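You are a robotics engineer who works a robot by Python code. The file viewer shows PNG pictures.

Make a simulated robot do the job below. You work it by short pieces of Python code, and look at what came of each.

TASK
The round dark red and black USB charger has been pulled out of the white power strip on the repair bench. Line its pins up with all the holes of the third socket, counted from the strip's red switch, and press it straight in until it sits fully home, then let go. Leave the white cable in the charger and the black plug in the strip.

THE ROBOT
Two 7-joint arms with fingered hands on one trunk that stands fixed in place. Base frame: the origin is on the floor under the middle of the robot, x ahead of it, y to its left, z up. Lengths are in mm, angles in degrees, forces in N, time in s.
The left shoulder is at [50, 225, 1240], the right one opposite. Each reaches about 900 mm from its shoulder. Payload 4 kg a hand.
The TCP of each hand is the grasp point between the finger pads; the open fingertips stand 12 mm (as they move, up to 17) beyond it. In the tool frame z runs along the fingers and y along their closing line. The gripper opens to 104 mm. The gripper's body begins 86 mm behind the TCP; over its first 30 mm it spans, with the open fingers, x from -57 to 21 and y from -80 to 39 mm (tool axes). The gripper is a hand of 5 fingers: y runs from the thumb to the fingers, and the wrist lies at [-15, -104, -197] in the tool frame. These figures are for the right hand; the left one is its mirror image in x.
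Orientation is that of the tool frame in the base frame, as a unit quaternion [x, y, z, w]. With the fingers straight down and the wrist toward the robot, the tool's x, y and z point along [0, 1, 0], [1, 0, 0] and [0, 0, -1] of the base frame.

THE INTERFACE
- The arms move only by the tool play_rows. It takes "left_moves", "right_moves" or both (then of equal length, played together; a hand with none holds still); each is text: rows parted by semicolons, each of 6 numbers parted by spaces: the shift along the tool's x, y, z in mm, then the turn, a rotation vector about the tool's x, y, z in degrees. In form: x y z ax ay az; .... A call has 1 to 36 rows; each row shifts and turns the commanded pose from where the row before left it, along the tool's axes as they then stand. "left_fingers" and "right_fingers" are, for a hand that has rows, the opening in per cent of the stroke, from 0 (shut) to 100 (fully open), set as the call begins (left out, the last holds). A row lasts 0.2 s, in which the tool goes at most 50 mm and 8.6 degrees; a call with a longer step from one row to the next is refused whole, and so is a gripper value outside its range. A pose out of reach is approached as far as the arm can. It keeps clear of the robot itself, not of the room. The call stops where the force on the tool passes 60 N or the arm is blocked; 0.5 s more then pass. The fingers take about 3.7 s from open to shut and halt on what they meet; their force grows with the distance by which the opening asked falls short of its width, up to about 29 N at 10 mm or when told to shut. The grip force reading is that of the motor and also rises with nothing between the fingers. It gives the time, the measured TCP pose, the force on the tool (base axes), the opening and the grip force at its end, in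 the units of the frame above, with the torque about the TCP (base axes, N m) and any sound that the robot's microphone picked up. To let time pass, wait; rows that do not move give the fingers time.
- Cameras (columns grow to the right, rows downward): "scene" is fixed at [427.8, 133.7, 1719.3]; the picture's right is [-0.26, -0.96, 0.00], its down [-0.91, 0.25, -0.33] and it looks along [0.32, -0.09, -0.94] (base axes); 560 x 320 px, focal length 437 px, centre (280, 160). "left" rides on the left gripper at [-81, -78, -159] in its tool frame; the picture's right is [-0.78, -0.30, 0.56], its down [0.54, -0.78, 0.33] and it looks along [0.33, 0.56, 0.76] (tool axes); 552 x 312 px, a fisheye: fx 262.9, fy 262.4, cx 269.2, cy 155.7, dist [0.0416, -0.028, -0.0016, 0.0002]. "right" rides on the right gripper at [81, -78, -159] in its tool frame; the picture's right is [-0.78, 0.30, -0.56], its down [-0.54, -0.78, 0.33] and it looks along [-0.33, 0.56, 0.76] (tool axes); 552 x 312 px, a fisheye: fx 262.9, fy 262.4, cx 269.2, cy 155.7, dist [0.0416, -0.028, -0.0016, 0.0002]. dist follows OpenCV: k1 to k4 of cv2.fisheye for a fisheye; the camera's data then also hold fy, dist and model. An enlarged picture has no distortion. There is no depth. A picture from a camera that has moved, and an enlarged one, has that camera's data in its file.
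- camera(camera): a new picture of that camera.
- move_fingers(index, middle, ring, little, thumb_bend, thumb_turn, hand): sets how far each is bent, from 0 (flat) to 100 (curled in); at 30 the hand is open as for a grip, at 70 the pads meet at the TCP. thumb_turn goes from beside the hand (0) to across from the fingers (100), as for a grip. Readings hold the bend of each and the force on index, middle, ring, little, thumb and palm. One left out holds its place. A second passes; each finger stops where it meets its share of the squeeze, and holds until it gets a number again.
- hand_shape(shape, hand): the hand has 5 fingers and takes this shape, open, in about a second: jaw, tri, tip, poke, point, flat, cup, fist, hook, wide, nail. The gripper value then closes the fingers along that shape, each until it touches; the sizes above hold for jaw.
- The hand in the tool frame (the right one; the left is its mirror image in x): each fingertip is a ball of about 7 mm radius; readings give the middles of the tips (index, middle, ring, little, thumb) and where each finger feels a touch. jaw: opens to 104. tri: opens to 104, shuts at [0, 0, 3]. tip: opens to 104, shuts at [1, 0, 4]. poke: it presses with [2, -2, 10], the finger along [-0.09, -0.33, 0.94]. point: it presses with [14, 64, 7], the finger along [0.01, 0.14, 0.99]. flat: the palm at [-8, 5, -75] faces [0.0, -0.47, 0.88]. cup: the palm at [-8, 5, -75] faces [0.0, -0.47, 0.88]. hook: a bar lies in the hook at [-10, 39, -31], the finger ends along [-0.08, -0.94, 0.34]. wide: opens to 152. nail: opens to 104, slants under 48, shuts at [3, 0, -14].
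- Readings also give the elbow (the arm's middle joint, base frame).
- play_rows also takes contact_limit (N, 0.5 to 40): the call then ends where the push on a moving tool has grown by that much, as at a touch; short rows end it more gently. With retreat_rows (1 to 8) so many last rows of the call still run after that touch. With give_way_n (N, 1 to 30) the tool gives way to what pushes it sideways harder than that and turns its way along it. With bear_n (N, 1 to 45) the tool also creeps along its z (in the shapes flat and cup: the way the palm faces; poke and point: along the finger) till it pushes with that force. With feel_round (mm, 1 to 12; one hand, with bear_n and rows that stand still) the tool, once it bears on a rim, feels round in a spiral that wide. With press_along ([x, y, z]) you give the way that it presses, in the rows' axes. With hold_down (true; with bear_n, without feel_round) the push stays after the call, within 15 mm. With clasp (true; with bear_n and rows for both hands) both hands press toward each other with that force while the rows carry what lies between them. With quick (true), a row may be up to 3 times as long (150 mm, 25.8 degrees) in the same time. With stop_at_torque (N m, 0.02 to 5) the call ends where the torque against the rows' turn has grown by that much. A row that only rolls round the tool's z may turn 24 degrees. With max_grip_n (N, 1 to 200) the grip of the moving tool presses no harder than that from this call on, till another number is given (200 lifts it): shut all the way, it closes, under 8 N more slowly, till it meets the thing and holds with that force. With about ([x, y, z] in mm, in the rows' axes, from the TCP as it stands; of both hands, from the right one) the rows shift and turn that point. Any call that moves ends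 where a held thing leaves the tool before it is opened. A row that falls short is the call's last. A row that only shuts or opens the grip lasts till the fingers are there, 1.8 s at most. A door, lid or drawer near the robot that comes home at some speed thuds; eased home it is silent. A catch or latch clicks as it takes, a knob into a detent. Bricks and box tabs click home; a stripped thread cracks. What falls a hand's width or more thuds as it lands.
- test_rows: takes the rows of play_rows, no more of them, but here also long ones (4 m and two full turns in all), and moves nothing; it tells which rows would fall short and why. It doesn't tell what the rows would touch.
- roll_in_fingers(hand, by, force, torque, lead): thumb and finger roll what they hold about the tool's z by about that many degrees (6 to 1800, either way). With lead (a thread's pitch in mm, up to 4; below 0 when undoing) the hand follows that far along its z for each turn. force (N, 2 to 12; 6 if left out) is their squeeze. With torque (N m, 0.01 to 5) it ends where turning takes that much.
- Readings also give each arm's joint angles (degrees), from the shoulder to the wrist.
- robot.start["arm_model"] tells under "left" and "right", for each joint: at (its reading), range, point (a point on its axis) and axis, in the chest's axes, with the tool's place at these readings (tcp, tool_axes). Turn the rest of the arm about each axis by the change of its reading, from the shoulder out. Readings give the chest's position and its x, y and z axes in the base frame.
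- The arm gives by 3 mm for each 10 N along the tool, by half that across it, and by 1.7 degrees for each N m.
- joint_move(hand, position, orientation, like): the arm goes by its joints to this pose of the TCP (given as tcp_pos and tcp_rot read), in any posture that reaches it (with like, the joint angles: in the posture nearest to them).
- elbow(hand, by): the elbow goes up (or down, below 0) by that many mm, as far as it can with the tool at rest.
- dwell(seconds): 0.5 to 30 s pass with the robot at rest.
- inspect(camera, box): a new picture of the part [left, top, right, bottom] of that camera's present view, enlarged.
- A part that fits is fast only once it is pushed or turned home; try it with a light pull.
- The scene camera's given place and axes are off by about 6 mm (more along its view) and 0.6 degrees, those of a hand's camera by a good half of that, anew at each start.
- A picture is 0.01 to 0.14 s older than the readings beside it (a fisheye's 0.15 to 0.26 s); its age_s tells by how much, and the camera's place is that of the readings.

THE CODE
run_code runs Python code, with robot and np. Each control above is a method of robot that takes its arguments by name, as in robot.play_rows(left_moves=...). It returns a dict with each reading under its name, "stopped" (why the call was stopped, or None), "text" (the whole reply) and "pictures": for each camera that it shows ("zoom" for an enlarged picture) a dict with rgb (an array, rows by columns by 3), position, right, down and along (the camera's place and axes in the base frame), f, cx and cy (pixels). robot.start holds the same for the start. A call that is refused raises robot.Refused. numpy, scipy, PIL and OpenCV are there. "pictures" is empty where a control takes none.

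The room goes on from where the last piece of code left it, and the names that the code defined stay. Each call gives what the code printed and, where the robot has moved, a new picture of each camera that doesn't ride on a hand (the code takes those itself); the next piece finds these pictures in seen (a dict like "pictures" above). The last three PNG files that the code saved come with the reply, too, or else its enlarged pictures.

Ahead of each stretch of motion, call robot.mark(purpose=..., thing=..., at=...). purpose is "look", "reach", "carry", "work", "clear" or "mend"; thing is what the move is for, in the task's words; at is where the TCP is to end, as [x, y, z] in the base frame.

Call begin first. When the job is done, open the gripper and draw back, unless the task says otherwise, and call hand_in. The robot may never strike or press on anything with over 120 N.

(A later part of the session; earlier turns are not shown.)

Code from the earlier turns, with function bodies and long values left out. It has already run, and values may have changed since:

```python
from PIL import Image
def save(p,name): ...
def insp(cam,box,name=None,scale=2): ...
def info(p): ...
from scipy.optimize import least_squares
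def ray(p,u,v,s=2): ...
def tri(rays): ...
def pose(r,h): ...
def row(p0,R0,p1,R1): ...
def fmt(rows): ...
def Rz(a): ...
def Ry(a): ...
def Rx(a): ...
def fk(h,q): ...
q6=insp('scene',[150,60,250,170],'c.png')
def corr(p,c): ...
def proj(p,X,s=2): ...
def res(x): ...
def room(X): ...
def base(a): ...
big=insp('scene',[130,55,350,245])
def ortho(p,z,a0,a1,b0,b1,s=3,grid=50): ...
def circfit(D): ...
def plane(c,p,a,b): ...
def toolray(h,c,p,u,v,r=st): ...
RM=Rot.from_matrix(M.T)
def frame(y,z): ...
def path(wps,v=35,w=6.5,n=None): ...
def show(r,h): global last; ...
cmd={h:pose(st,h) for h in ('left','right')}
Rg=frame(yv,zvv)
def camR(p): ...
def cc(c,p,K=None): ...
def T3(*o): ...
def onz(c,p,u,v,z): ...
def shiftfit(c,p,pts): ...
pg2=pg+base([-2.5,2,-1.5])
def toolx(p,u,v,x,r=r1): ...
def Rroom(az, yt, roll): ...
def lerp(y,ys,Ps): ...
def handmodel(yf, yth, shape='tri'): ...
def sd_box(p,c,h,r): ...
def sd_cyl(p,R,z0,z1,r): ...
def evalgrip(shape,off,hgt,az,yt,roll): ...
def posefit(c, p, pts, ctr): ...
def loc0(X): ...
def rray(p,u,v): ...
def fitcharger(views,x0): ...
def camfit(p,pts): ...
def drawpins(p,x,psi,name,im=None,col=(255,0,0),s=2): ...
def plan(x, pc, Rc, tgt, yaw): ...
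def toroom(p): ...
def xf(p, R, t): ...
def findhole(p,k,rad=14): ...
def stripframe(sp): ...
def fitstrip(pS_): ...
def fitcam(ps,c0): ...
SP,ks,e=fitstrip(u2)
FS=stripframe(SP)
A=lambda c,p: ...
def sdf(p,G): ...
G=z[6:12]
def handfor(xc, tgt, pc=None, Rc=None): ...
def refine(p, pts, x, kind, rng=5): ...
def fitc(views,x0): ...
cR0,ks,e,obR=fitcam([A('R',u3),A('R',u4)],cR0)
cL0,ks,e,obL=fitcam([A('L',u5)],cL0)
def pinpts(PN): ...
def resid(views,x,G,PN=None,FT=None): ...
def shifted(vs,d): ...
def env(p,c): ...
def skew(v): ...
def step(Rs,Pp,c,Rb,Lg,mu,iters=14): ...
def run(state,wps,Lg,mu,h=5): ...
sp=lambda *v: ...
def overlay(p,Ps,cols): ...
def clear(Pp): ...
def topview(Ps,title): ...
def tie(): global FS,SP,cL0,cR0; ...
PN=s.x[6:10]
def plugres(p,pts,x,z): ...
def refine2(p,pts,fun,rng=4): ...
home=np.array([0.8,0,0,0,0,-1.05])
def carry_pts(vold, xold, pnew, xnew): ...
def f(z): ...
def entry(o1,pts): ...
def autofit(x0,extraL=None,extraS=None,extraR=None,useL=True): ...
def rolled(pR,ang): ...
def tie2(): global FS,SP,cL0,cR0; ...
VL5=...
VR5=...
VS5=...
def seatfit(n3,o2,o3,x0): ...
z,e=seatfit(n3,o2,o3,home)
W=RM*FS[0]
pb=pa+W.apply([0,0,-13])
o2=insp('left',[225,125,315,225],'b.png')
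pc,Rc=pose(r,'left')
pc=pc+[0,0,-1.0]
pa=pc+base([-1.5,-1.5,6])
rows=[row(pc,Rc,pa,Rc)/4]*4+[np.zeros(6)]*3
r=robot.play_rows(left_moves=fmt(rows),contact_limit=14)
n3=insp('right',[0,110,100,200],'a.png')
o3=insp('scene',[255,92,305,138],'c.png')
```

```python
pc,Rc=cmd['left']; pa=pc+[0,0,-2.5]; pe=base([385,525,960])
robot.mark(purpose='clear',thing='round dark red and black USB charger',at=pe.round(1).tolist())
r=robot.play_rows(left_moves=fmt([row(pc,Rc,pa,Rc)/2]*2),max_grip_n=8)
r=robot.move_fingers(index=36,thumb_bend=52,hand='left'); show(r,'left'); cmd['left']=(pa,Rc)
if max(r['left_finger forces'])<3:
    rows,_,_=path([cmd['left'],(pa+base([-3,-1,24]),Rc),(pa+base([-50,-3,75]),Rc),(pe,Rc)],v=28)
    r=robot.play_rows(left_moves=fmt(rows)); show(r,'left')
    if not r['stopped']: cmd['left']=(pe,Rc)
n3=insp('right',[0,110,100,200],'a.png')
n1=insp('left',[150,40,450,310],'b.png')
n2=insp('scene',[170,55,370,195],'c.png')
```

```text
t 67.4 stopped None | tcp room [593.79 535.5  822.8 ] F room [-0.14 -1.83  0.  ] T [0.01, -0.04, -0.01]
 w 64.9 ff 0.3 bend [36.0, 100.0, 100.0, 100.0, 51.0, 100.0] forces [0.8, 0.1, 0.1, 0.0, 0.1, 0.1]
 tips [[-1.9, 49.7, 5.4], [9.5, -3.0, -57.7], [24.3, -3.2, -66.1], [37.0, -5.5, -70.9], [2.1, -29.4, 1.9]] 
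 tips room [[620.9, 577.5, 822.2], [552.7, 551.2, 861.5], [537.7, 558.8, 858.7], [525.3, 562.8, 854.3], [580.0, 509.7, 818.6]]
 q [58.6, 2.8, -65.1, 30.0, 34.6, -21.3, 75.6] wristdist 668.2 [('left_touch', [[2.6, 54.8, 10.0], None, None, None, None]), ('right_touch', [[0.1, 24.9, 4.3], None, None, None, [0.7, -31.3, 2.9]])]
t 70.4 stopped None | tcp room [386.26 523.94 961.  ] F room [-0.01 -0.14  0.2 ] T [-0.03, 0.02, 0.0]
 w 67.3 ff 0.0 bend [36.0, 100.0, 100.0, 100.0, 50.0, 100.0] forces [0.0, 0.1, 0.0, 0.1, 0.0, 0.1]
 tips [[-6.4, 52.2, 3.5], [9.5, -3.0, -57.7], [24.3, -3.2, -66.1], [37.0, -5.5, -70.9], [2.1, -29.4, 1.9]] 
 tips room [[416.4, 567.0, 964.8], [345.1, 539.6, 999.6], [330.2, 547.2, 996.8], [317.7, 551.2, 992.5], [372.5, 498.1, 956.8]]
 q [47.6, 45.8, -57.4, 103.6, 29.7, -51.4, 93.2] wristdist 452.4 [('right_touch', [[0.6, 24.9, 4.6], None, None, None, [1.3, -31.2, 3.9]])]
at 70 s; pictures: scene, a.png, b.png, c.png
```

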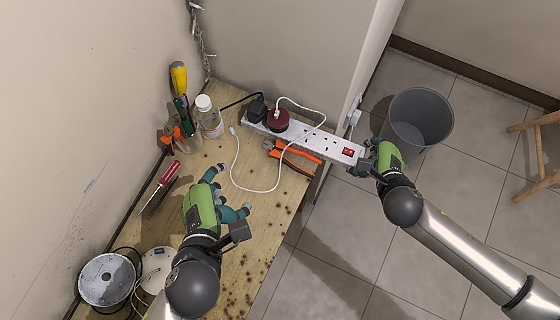

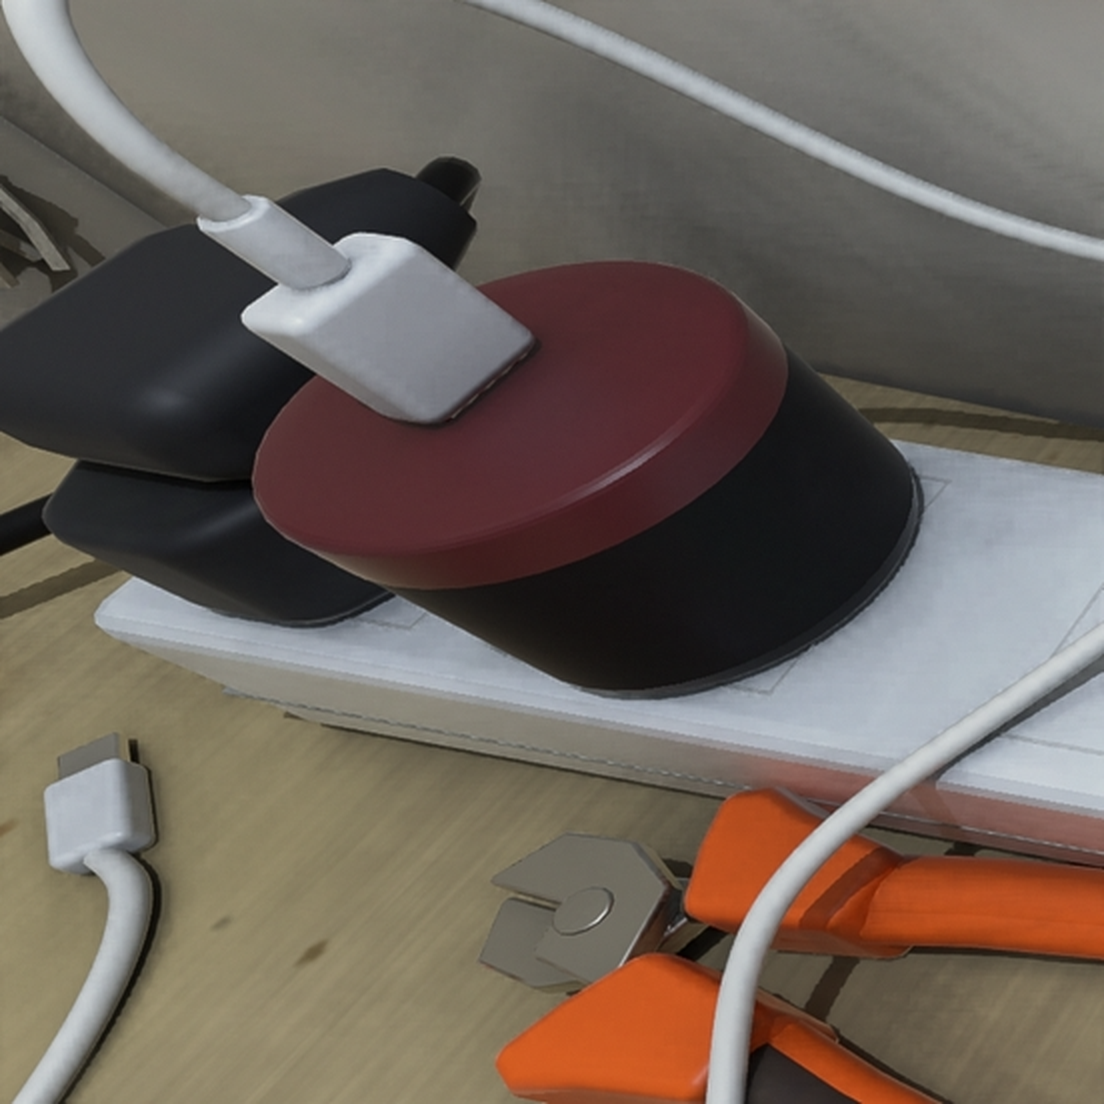

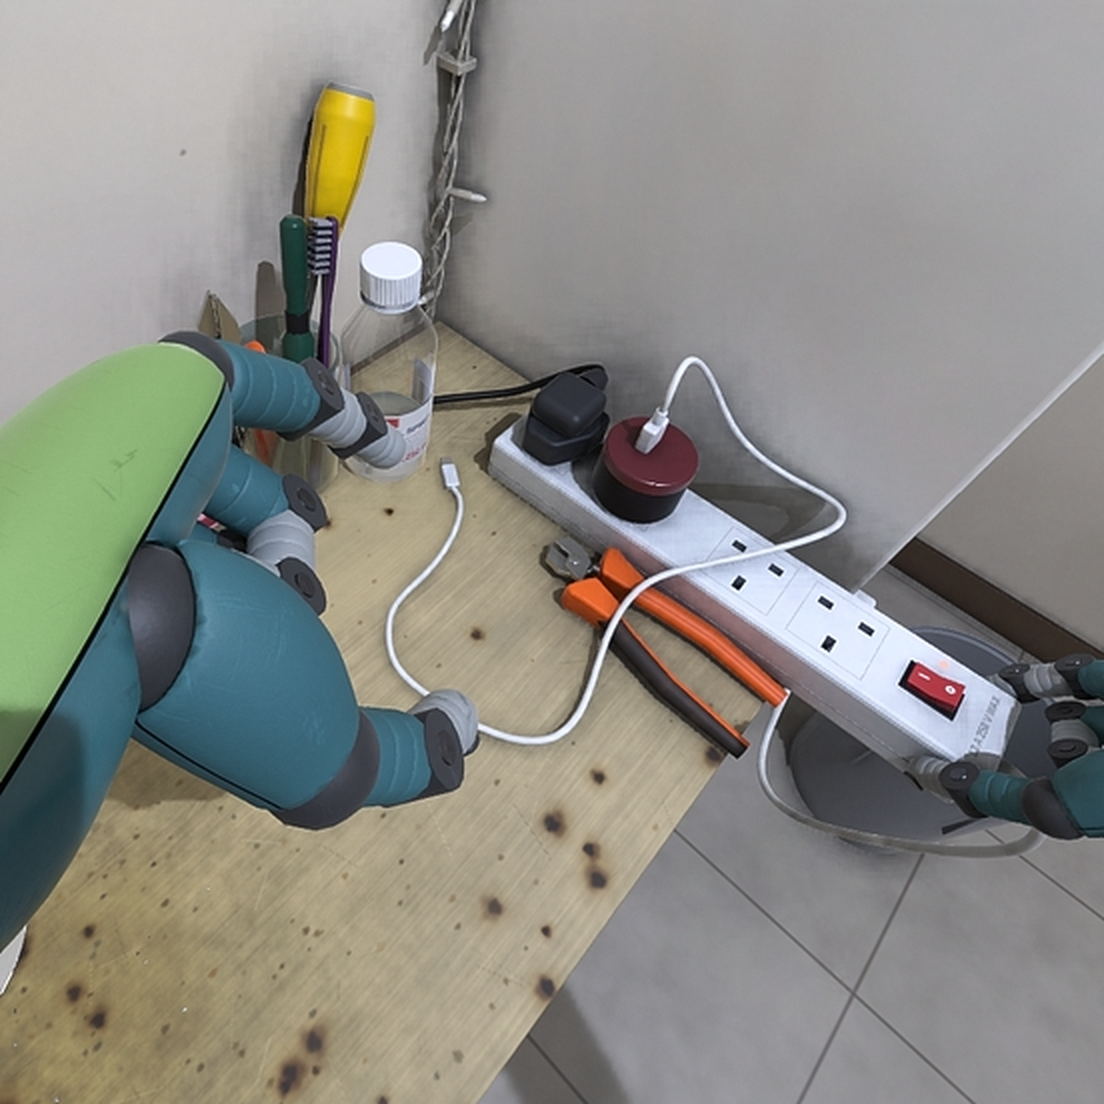

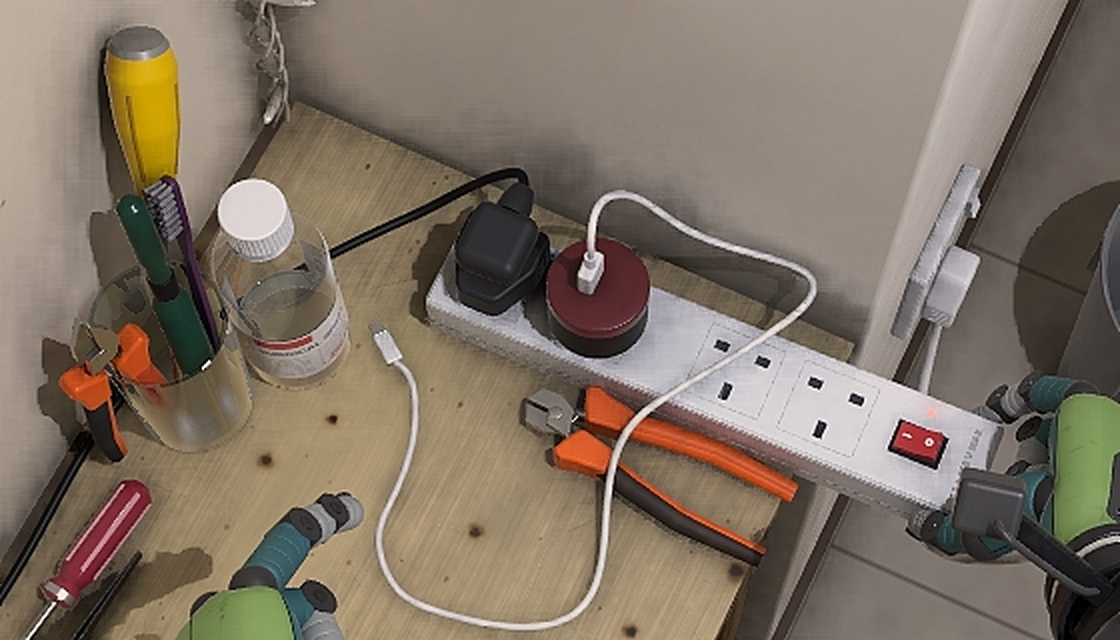

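```python
pEnd=pg2+base([2.5,-8,0.5]); Rg3=Rz(0.3)*Rg
robot.mark(purpose='carry',thing='white power strip',at=pEnd.round(1).tolist())
pmid=pg2+base([3.5,-45,0.7])
rows,_,_=path([cmd['right'],(pmid,Rg3)],v=5,n=14)
r=robot.play_rows(right_moves=fmt(rows),contact_limit=12); show(r,'right')
if not r['stopped']: cmd['right']=(pmid,Rg3)
n1=insp('left',[150,40,450,310],'b.png')
n2=insp('scene',[170,55,370,195],'c.png')
g8=insp('right',[150,60,400,300],'a.png')
```

```text
t 73.7 stopped None | tcp room [613.   412.77 782.9 ] F room [ 0.11 -1.36  0.1 ] T [-0.09, -0.02, 0.05]
 w 41.9 ff 29.3 bend [53.0, 100.0, 100.0, 100.0, 55.0, 99.0] forces [26.2, 0.0, 0.0, 0.0, 26.3, 0.1]
 tips [[0.5, 27.8, 4.9], [-8.9, -2.3, -58.8], [-25.0, -3.8, -64.9], [-36.5, -5.3, -71.5], [1.2, -35.0, 3.3]] 
 tips room [[641.0, 412.5, 779.1], [606.1, 374.3, 827.8], [602.6, 357.7, 824.3], [599.5, 344.8, 823.7], [578.6, 419.7, 780.7]]
 q [42.1, 6.9, -47.4, 55.4, -5.9, -53.6, 106.0] wristdist 620.9 [('right_touch', [[0.1, 24.2, 3.9], None, None, None, [2.0, -31.2, 3.0]])]
at 74 s; pictures: scene, b.png, c.png, a.png
```

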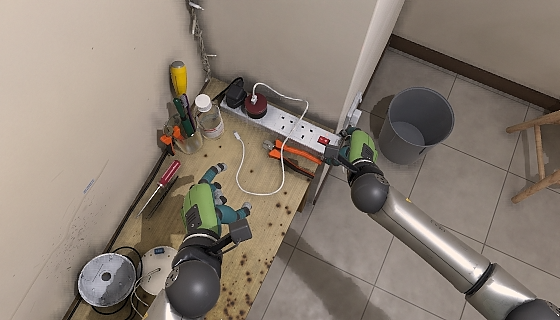

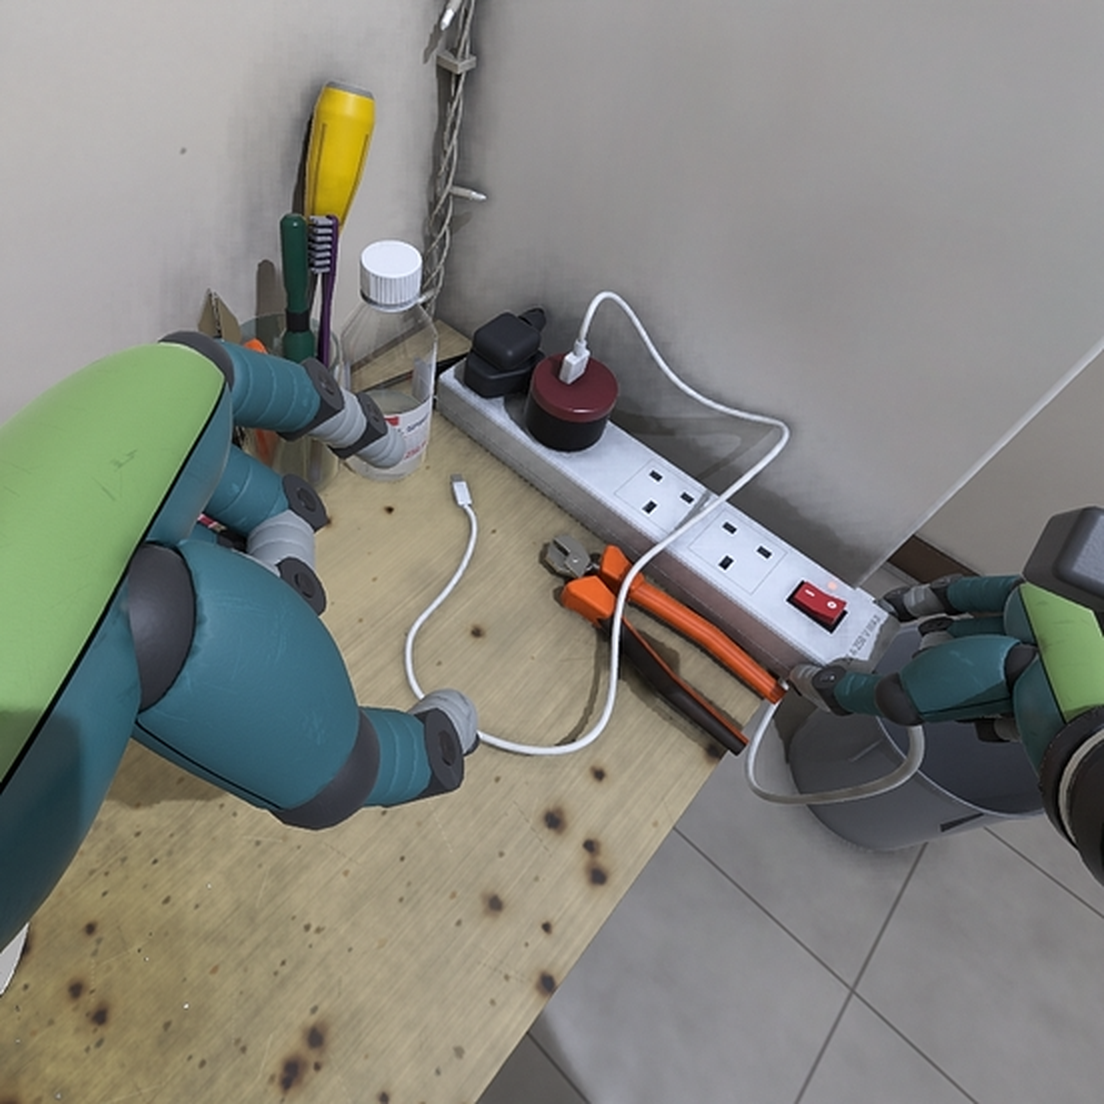

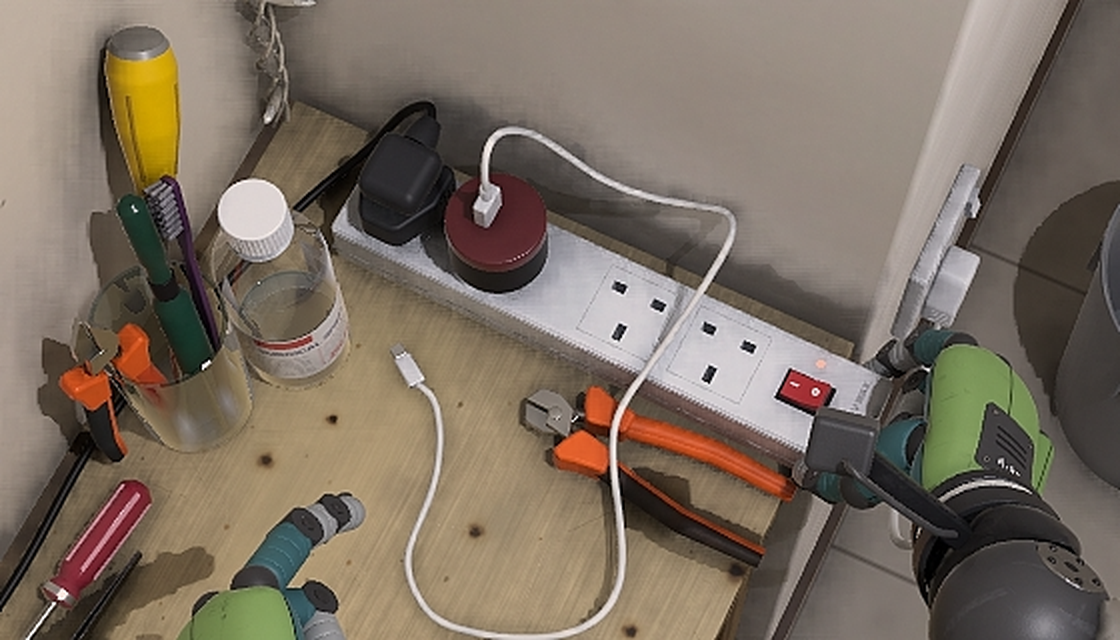

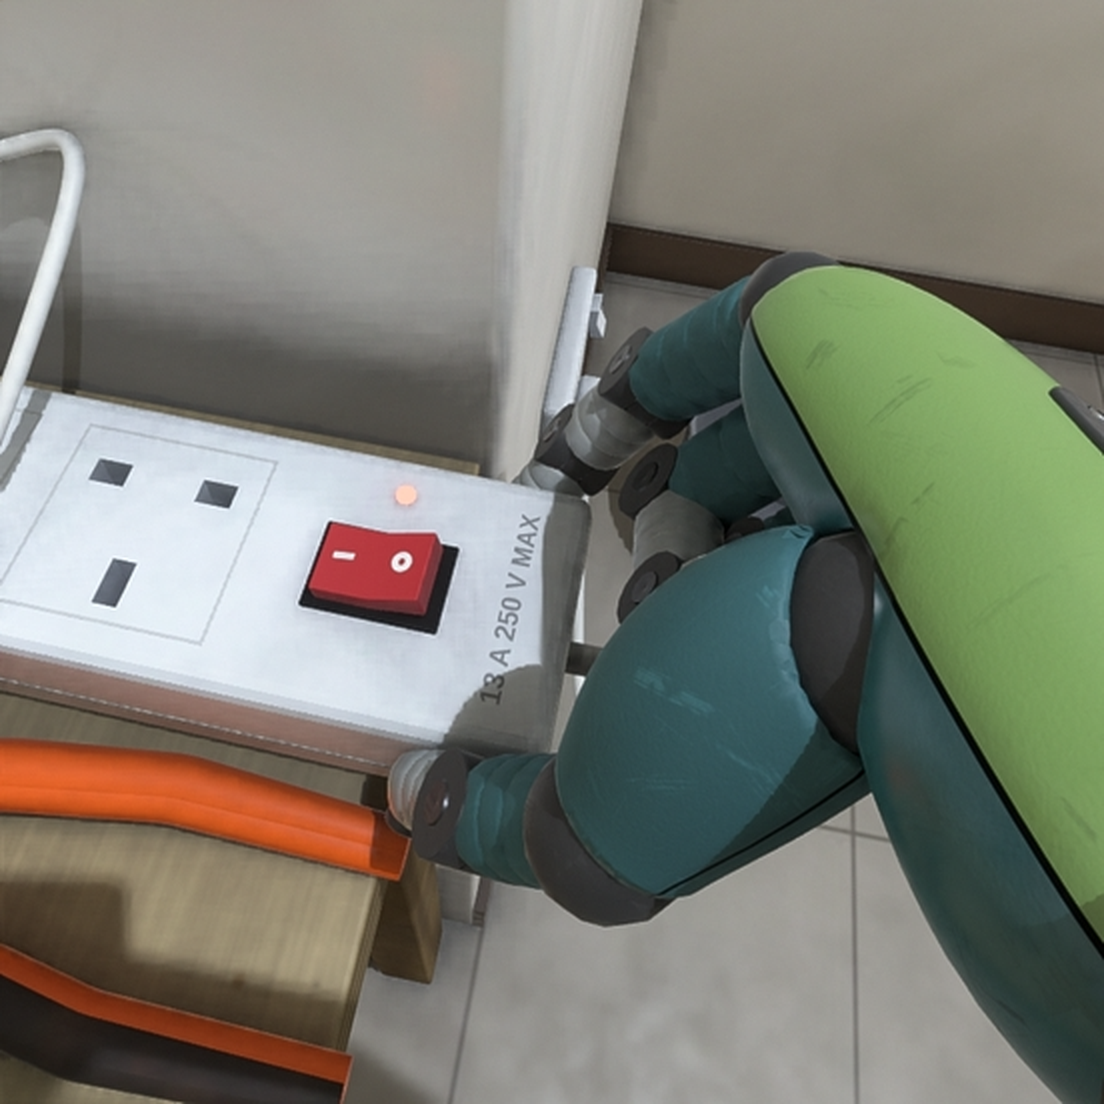

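```python
pEnd=pg2+base([1.0,-9,0.7]); Rg4=Rz(0.6)*Rg
rows,_,_=path([cmd['right'],(pEnd,Rg4)],v=5,n=10)
r=robot.play_rows(right_moves=fmt(rows),contact_limit=8); show(r,'right')
cmd['right']=(pEnd,Rg4) if not r['stopped'] else pose(r,'right')
n1=insp('left',[150,40,450,310],'b.png')
n2=insp('scene',[170,55,370,195],'c.png')
g8=insp('right',[150,60,400,300],'a.png')
```

```text
t 76.1 stopped None | tcp room [607.78 448.29 782.4 ] F room [-0.26 -1.54  0.2 ] T [-0.11, -0.07, -0.02]
 w 41.6 ff 28.6 bend [53.0, 100.0, 100.0, 100.0, 55.0, 99.0] forces [26.1, 0.1, 0.1, 0.0, 26.5, 0.0]
 tips [[0.4, 28.5, 3.2], [-8.9, -2.3, -58.8], [-25.0, -3.8, -64.9], [-36.5, -5.3, -71.5], [2.7, -34.9, 2.8]] 
 tips room [[636.3, 447.2, 780.1], [600.9, 409.8, 827.3], [597.6, 393.2, 823.8], [594.7, 380.2, 823.3], [573.5, 455.9, 781.3]]
 q [46.3, 0.8, -47.6, 44.6, -7.7, -50.0, 107.0] wristdist 644.4 [('right_touch', [[0.2, 25.2, 4.9], None, None, None, [2.4, -31.1, 3.5]])]
at 76 s; pictures: scene, b.png, c.png, a.png
```

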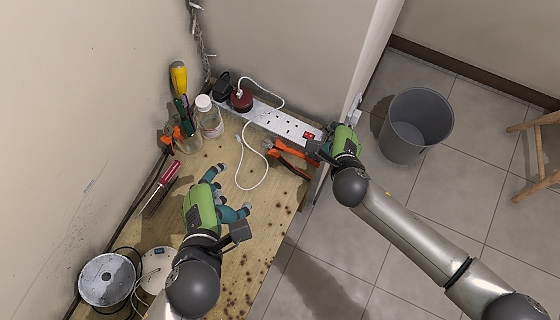

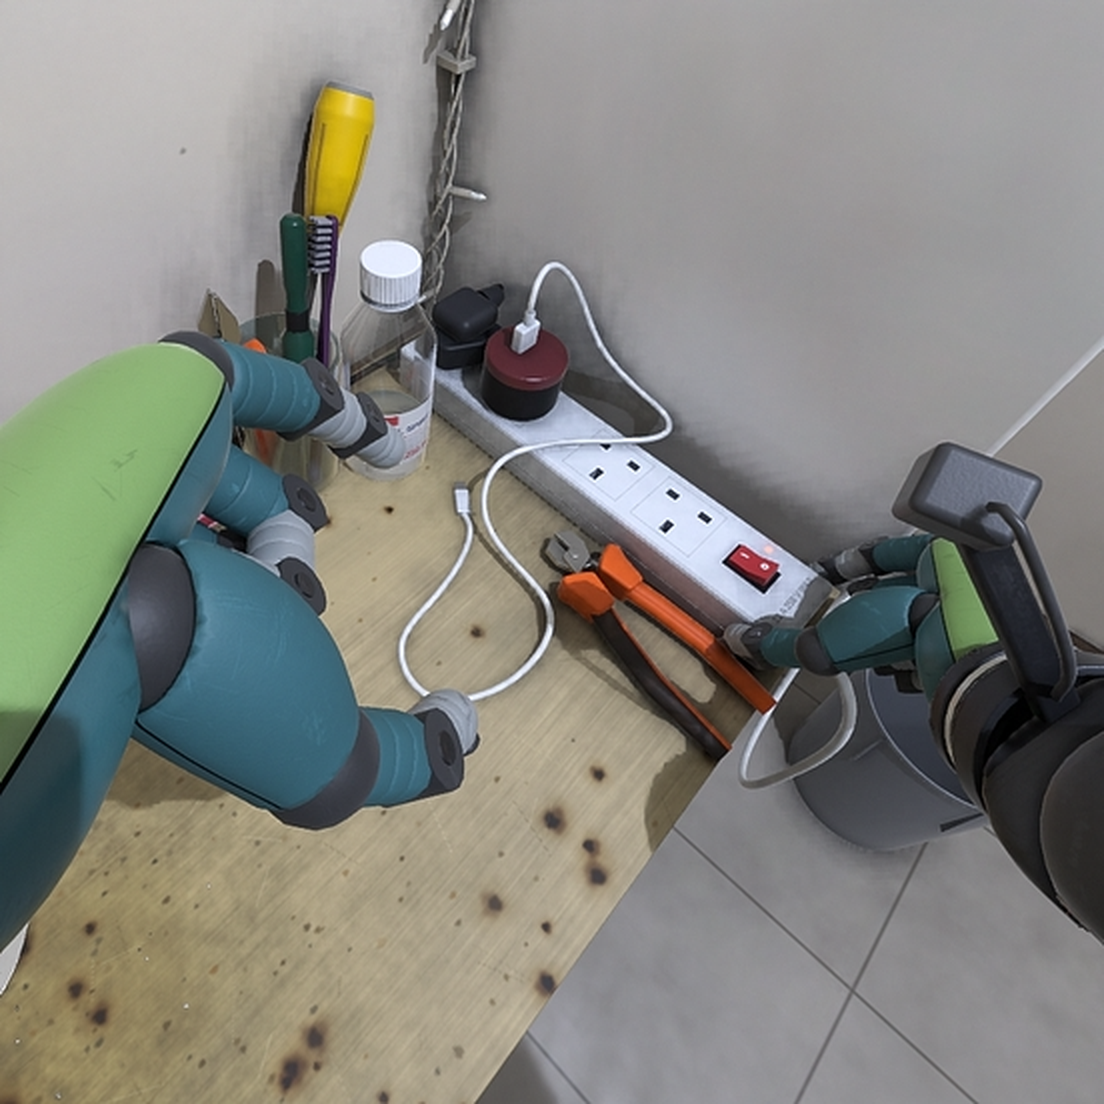

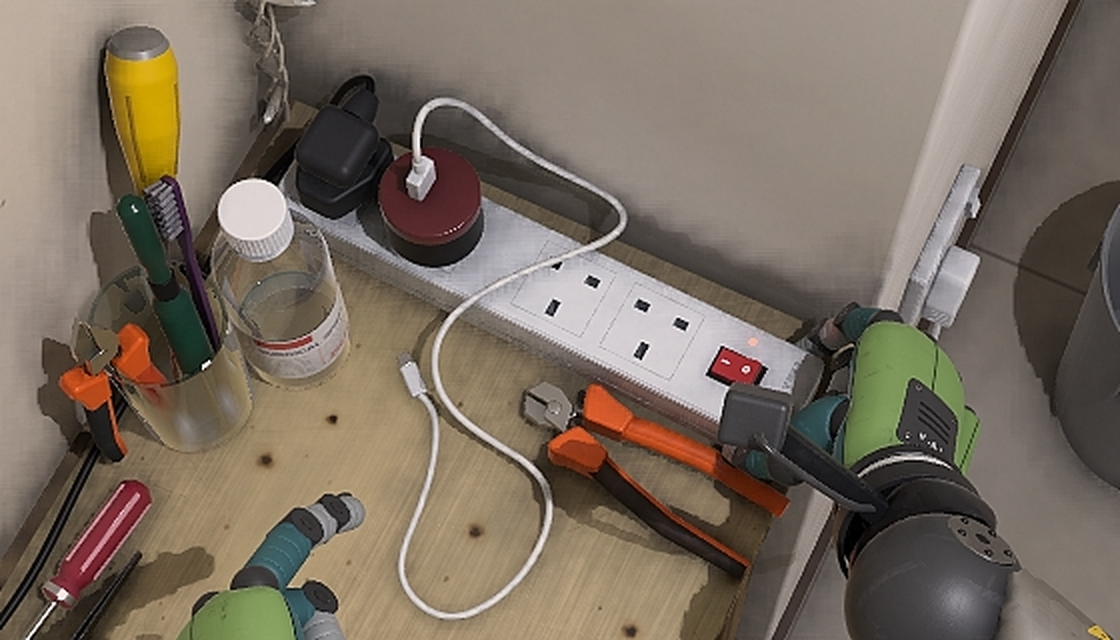

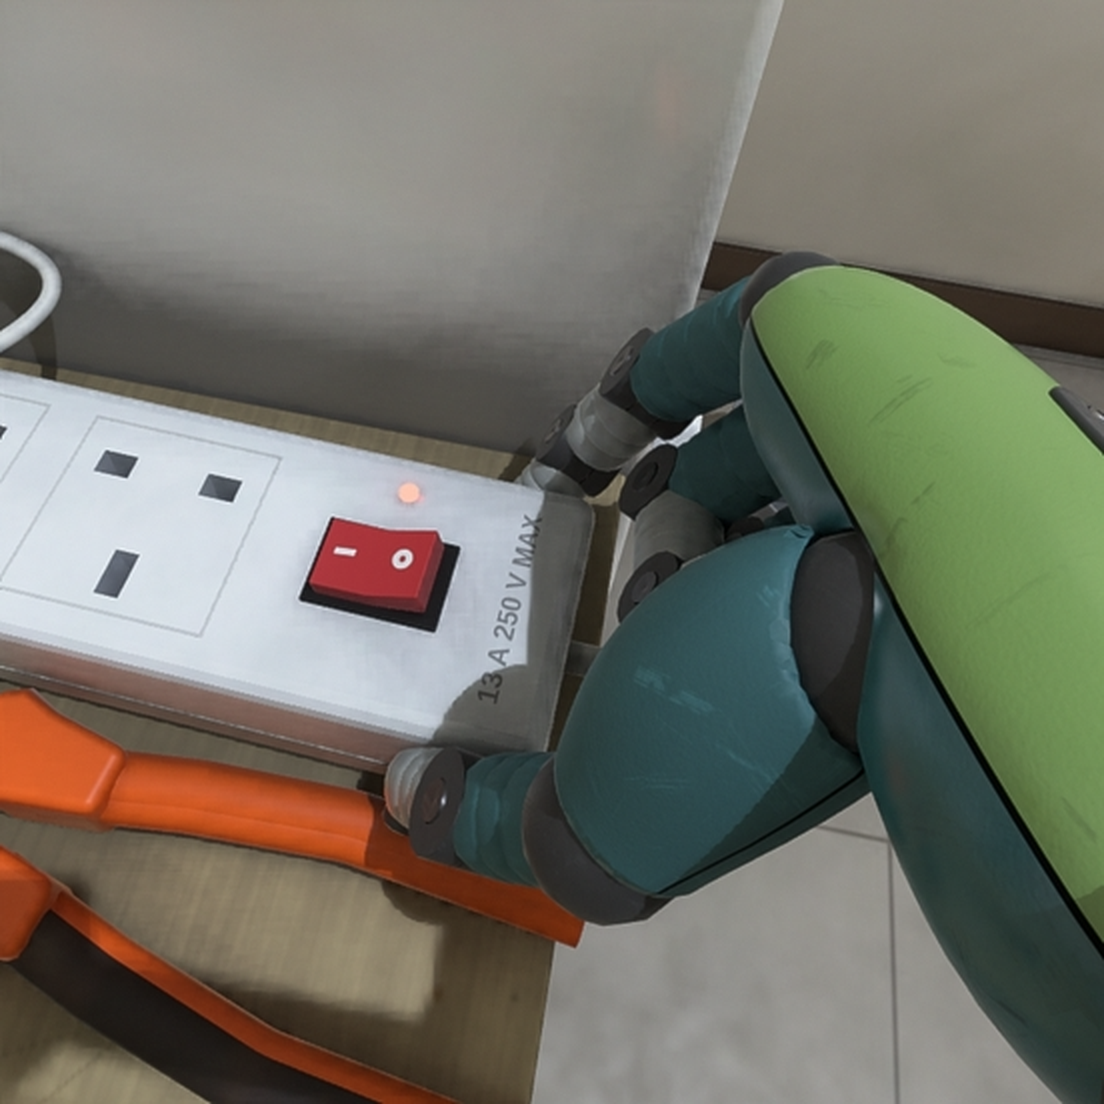

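```python
pc,Rc=cmd['right']; pe=base([545,270,950])
robot.mark(purpose='clear',thing='white power strip',at=pe.round(1).tolist())
r=robot.play_rows(right_moves=fmt([np.zeros(6)]*2),right_fingers=63); show(r,'right')
if max(r['right_finger forces'])<4:
    pa=pc+base([-1.5,-3,22])
    rows,_,_=path([cmd['right'],(pa,Rc),(pa+base([-8,-45,30]),Rc)],v=18,n=6)
    r=robot.play_rows(right_moves=fmt(rows)); show(r,'right')
    if not r['stopped']:
        rows,_,_=path([(pa+base([-8,-45,30]),Rc),(pe,Rc)],v=35,n=9)
        pl_,Rl_=cmd['left']; rowsL,_,_=path([cmd['left'],(pl_+base([-45,-15,35]),Rl_)],n=9)
        r=robot.play_rows(right_moves=fmt(rows),left_moves=fmt(rowsL),right_fingers=100,left_fingers=100); show(r,'right'); show(r,'left')
bigE=insp('scene',[130,55,350,245])
Image.fromarray(np.vstack([big['rgb'],bigE['rgb']])).resize((1120,1280),Image.LANCZOS).save('a.png')
q6e=insp('scene',[150,60,250,170])
Image.fromarray(np.vstack([q6['rgb'],q6e['rgb']])).resize((1120,1280),Image.LANCZOS).save('b.png')
pr=robot.camera(camera='right')['pictures']['right']; pl=robot.camera(camera='left')['pictures']['left']
Image.fromarray(np.vstack([pl['rgb'],pr['rgb']])).resize((1104,1248),Image.LANCZOS).save('c.png')
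```

```text
t 77.8 stopped None | tcp room [607.92 448.28 782.3 ] F room [-1.01 -0.2  -0.1 ] T [0.01, 0.01, 0.03]
 w 65.4 ff 0.1 bend [45.0, 93.0, 95.0, 96.0, 44.0, 100.0] forces [0.0, 0.1, 0.1, 0.0, 0.0, 0.1]
 tips [[-0.3, 38.7, 4.1], [-9.1, -3.9, -47.2], [-24.9, -6.6, -56.1], [-35.5, -8.5, -62.3], [-0.2, -41.0, 2.0]] 
 tips room [[646.6, 446.0, 778.7], [600.4, 415.9, 817.2], [595.8, 398.2, 816.3], [592.6, 386.2, 815.8], [567.3, 453.6, 780.5]]
 q [46.4, 0.8, -47.5, 44.5, -7.4, -50.0, 106.8] wristdist 644.3 []
t 79.4 stopped None | tcp room [600.08 401.73 834.  ] F room [-0.48  0.25  0.3 ] T [-0.02, -0.01, -0.01]
 w 65.3 ff 0.1 bend [45.0, 93.0, 95.0, 96.0, 44.0, 100.0] forces [0.0, 0.0, 0.0, 0.1, 0.1, 0.0]
 tips [[-0.3, 38.7, 4.1], [-9.1, -3.9, -47.2], [-24.9, -6.6, -56.1], [-35.5, -8.5, -62.3], [-0.2, -41.0, 2.0]] 
 tips room [[638.8, 399.5, 830.4], [592.6, 369.3, 868.9], [587.9, 351.6, 868.0], [584.7, 339.6, 867.5], [559.4, 407.1, 832.2]]
 q [40.9, 11.1, -46.5, 69.5, -2.9, -63.5, 102.9] wristdist 582.7 []
t 81.6 stopped None | tcp room [545.71 270.46 947.9 ] F room [-0.7  -0.73  0.2 ] T [-0.01, 0.07, 0.0]
 w 91.5 ff 0.0 bend [31.0, 93.0, 95.0, 96.0, 34.0, 97.0] forces [0.0, 0.0, 0.1, 0.0, 0.1, 0.0]
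 tips [[-0.3, 58.2, 2.9], [-9.1, -3.9, -47.2], [-24.9, -6.6, -56.1], [-35.5, -8.5, -62.3], [-0.1, -60.2, 2.1]] 
 tips room [[603.7, 265.3, 945.3], [538.2, 238.2, 982.9], [533.5, 220.5, 982.0], [530.2, 208.5, 981.5], [486.0, 278.2, 946.0]]
 q [32.1, 29.0, -40.7, 112.5, 5.0, -88.1, 100.7] wristdist 412.2 []
t 81.6 stopped None | tcp room [341.94 510.54 996.8 ] F room [ 0.03 -0.5   0.  ] T [-0.01, 0.0, 0.0]
 w 104.0 ff 0.1 bend [30.0, 93.0, 95.0, 96.0, 30.0, 97.0] forces [0.0, 0.0, 0.1, 0.1, 0.0, 0.1]
 tips [[0.3, 58.5, 2.3], [9.0, -3.9, -47.0], [25.4, -7.4, -55.7], [35.5, -8.1, -62.2], [0.3, -59.3, 2.2]] 
 tips room [[369.8, 562.0, 997.8], [306.9, 522.4, 1027.5], [289.2, 527.8, 1023.7], [278.3, 532.7, 1022.4], [315.9, 457.4, 991.9]]
 q [46.5, 53.2, -54.6, 114.6, 32.4, -55.6, 95.3] wristdist 402.1 []
at 83 s; pictures: scene, a.png, b.png, c.png
```

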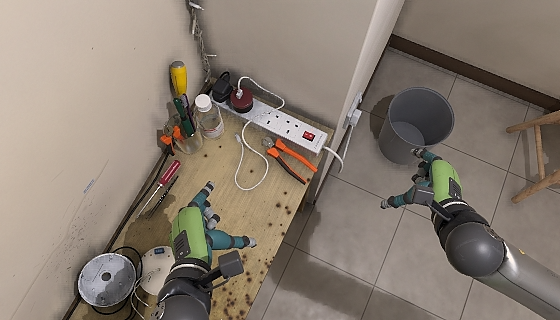

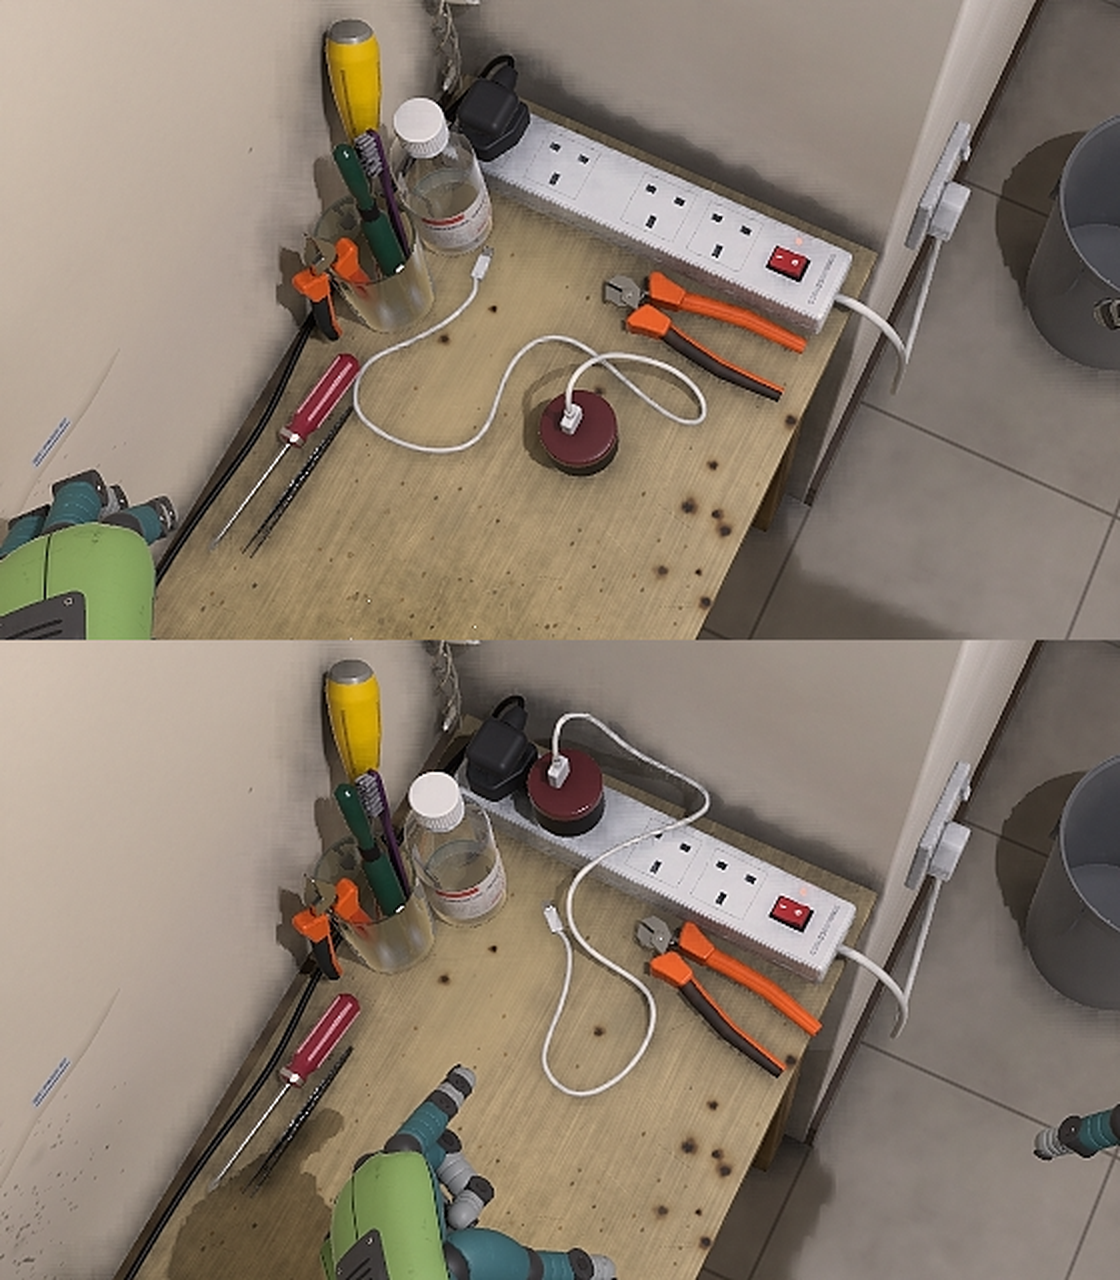

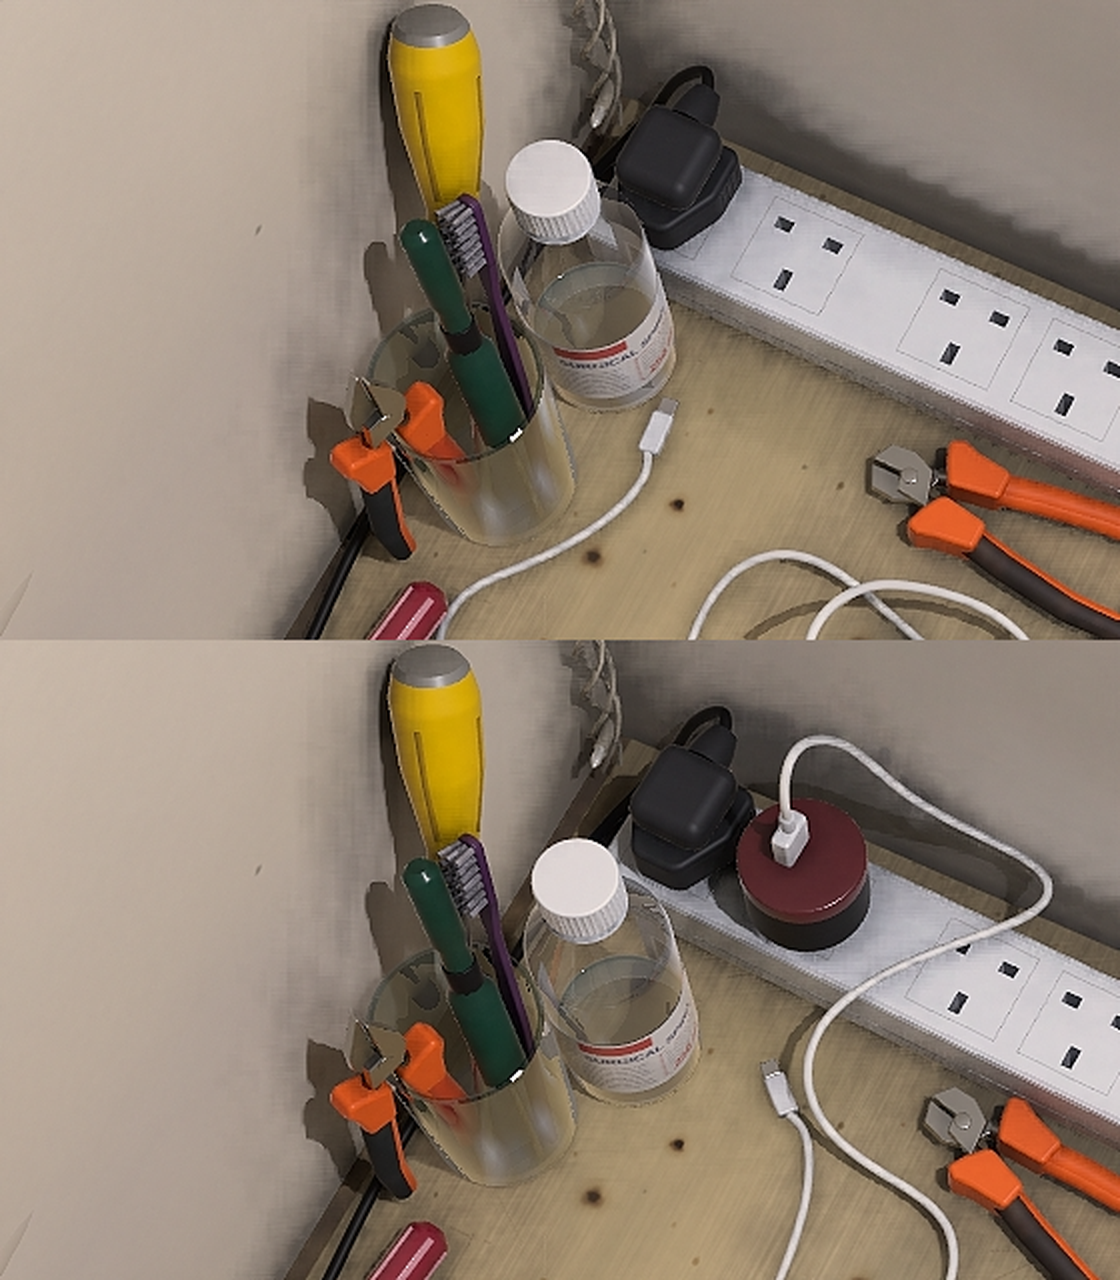

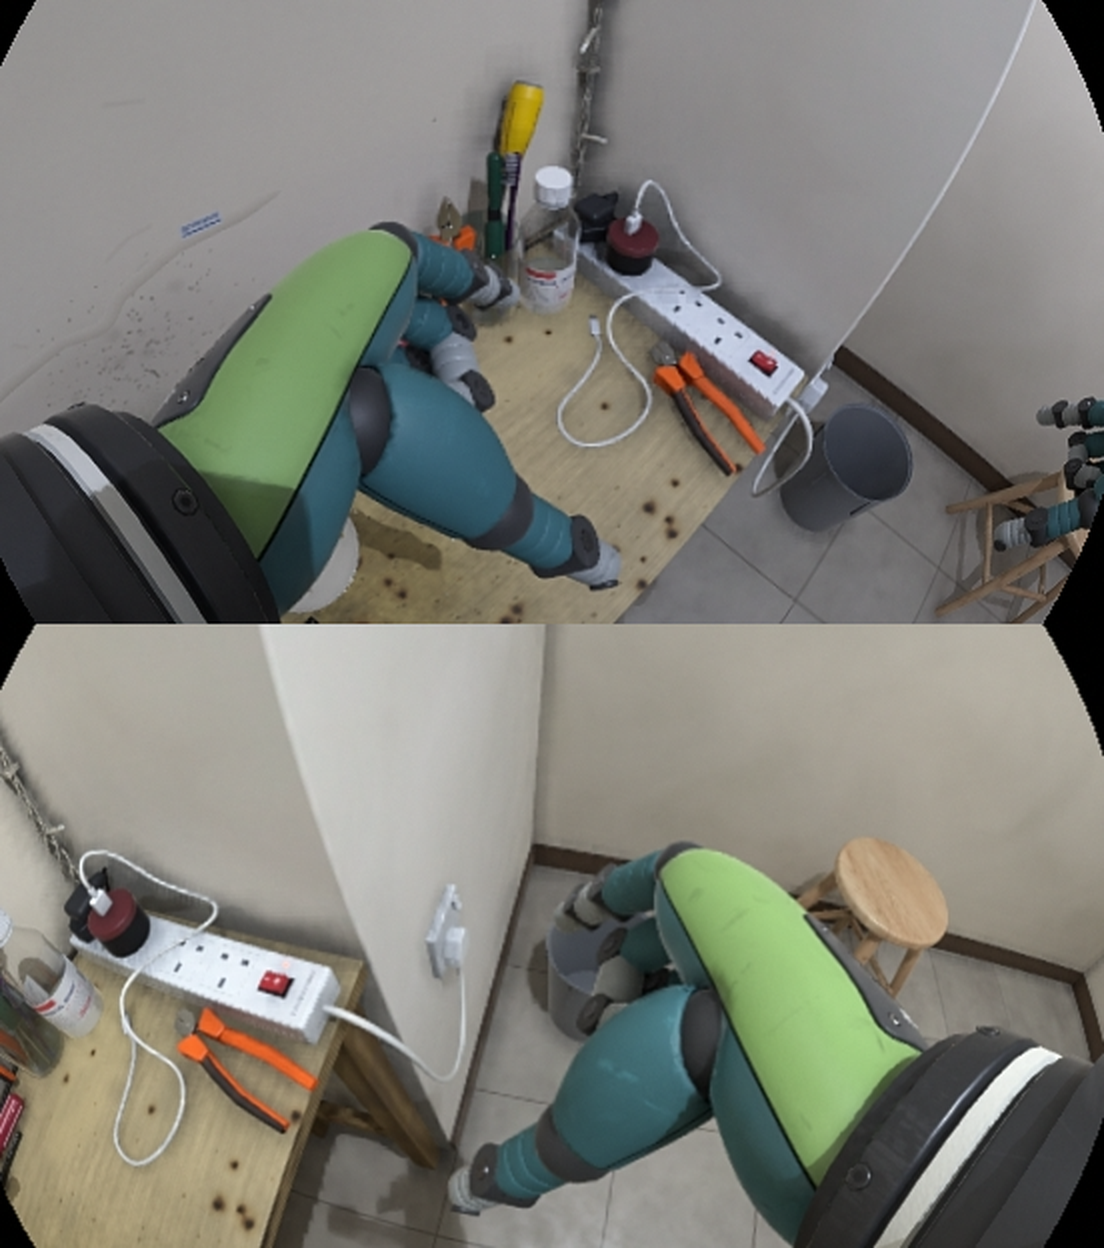

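```python
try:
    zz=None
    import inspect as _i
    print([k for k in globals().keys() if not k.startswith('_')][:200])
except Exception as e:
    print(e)
r=robot.camera(camera='scene')
from PIL import Image
im=Image.fromarray(r['pictures']['scene']['rgb']).resize((1120,640),Image.LANCZOS)
im.save('final_scene.png')
```

```text
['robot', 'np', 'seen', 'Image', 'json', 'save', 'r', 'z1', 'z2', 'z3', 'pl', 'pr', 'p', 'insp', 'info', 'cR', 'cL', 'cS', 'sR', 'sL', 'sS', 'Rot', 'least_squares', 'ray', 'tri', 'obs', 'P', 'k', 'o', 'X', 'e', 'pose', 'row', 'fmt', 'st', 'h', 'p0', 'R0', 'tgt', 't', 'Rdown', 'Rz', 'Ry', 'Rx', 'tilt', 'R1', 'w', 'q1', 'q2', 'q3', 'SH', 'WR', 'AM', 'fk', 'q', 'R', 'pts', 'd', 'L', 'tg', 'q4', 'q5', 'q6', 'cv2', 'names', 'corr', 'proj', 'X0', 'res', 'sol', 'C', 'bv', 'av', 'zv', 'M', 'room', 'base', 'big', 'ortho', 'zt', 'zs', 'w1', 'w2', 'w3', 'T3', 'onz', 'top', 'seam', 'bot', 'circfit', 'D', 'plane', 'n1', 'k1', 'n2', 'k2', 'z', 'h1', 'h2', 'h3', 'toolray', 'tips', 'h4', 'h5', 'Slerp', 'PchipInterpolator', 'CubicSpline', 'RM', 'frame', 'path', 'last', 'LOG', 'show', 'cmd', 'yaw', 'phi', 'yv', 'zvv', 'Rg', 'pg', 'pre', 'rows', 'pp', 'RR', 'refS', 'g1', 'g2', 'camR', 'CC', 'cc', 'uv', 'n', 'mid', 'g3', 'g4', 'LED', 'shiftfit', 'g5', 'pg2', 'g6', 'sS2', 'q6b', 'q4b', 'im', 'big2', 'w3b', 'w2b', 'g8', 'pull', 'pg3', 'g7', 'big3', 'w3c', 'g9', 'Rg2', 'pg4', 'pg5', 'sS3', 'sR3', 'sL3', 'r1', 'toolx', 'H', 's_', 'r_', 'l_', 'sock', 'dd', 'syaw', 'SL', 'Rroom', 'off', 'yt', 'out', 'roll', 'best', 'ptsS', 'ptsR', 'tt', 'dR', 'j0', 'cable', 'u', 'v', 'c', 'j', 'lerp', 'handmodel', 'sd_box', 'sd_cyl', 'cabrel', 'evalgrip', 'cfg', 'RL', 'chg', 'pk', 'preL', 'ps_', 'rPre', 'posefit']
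at 85 s; pictures: final_scene.png
```

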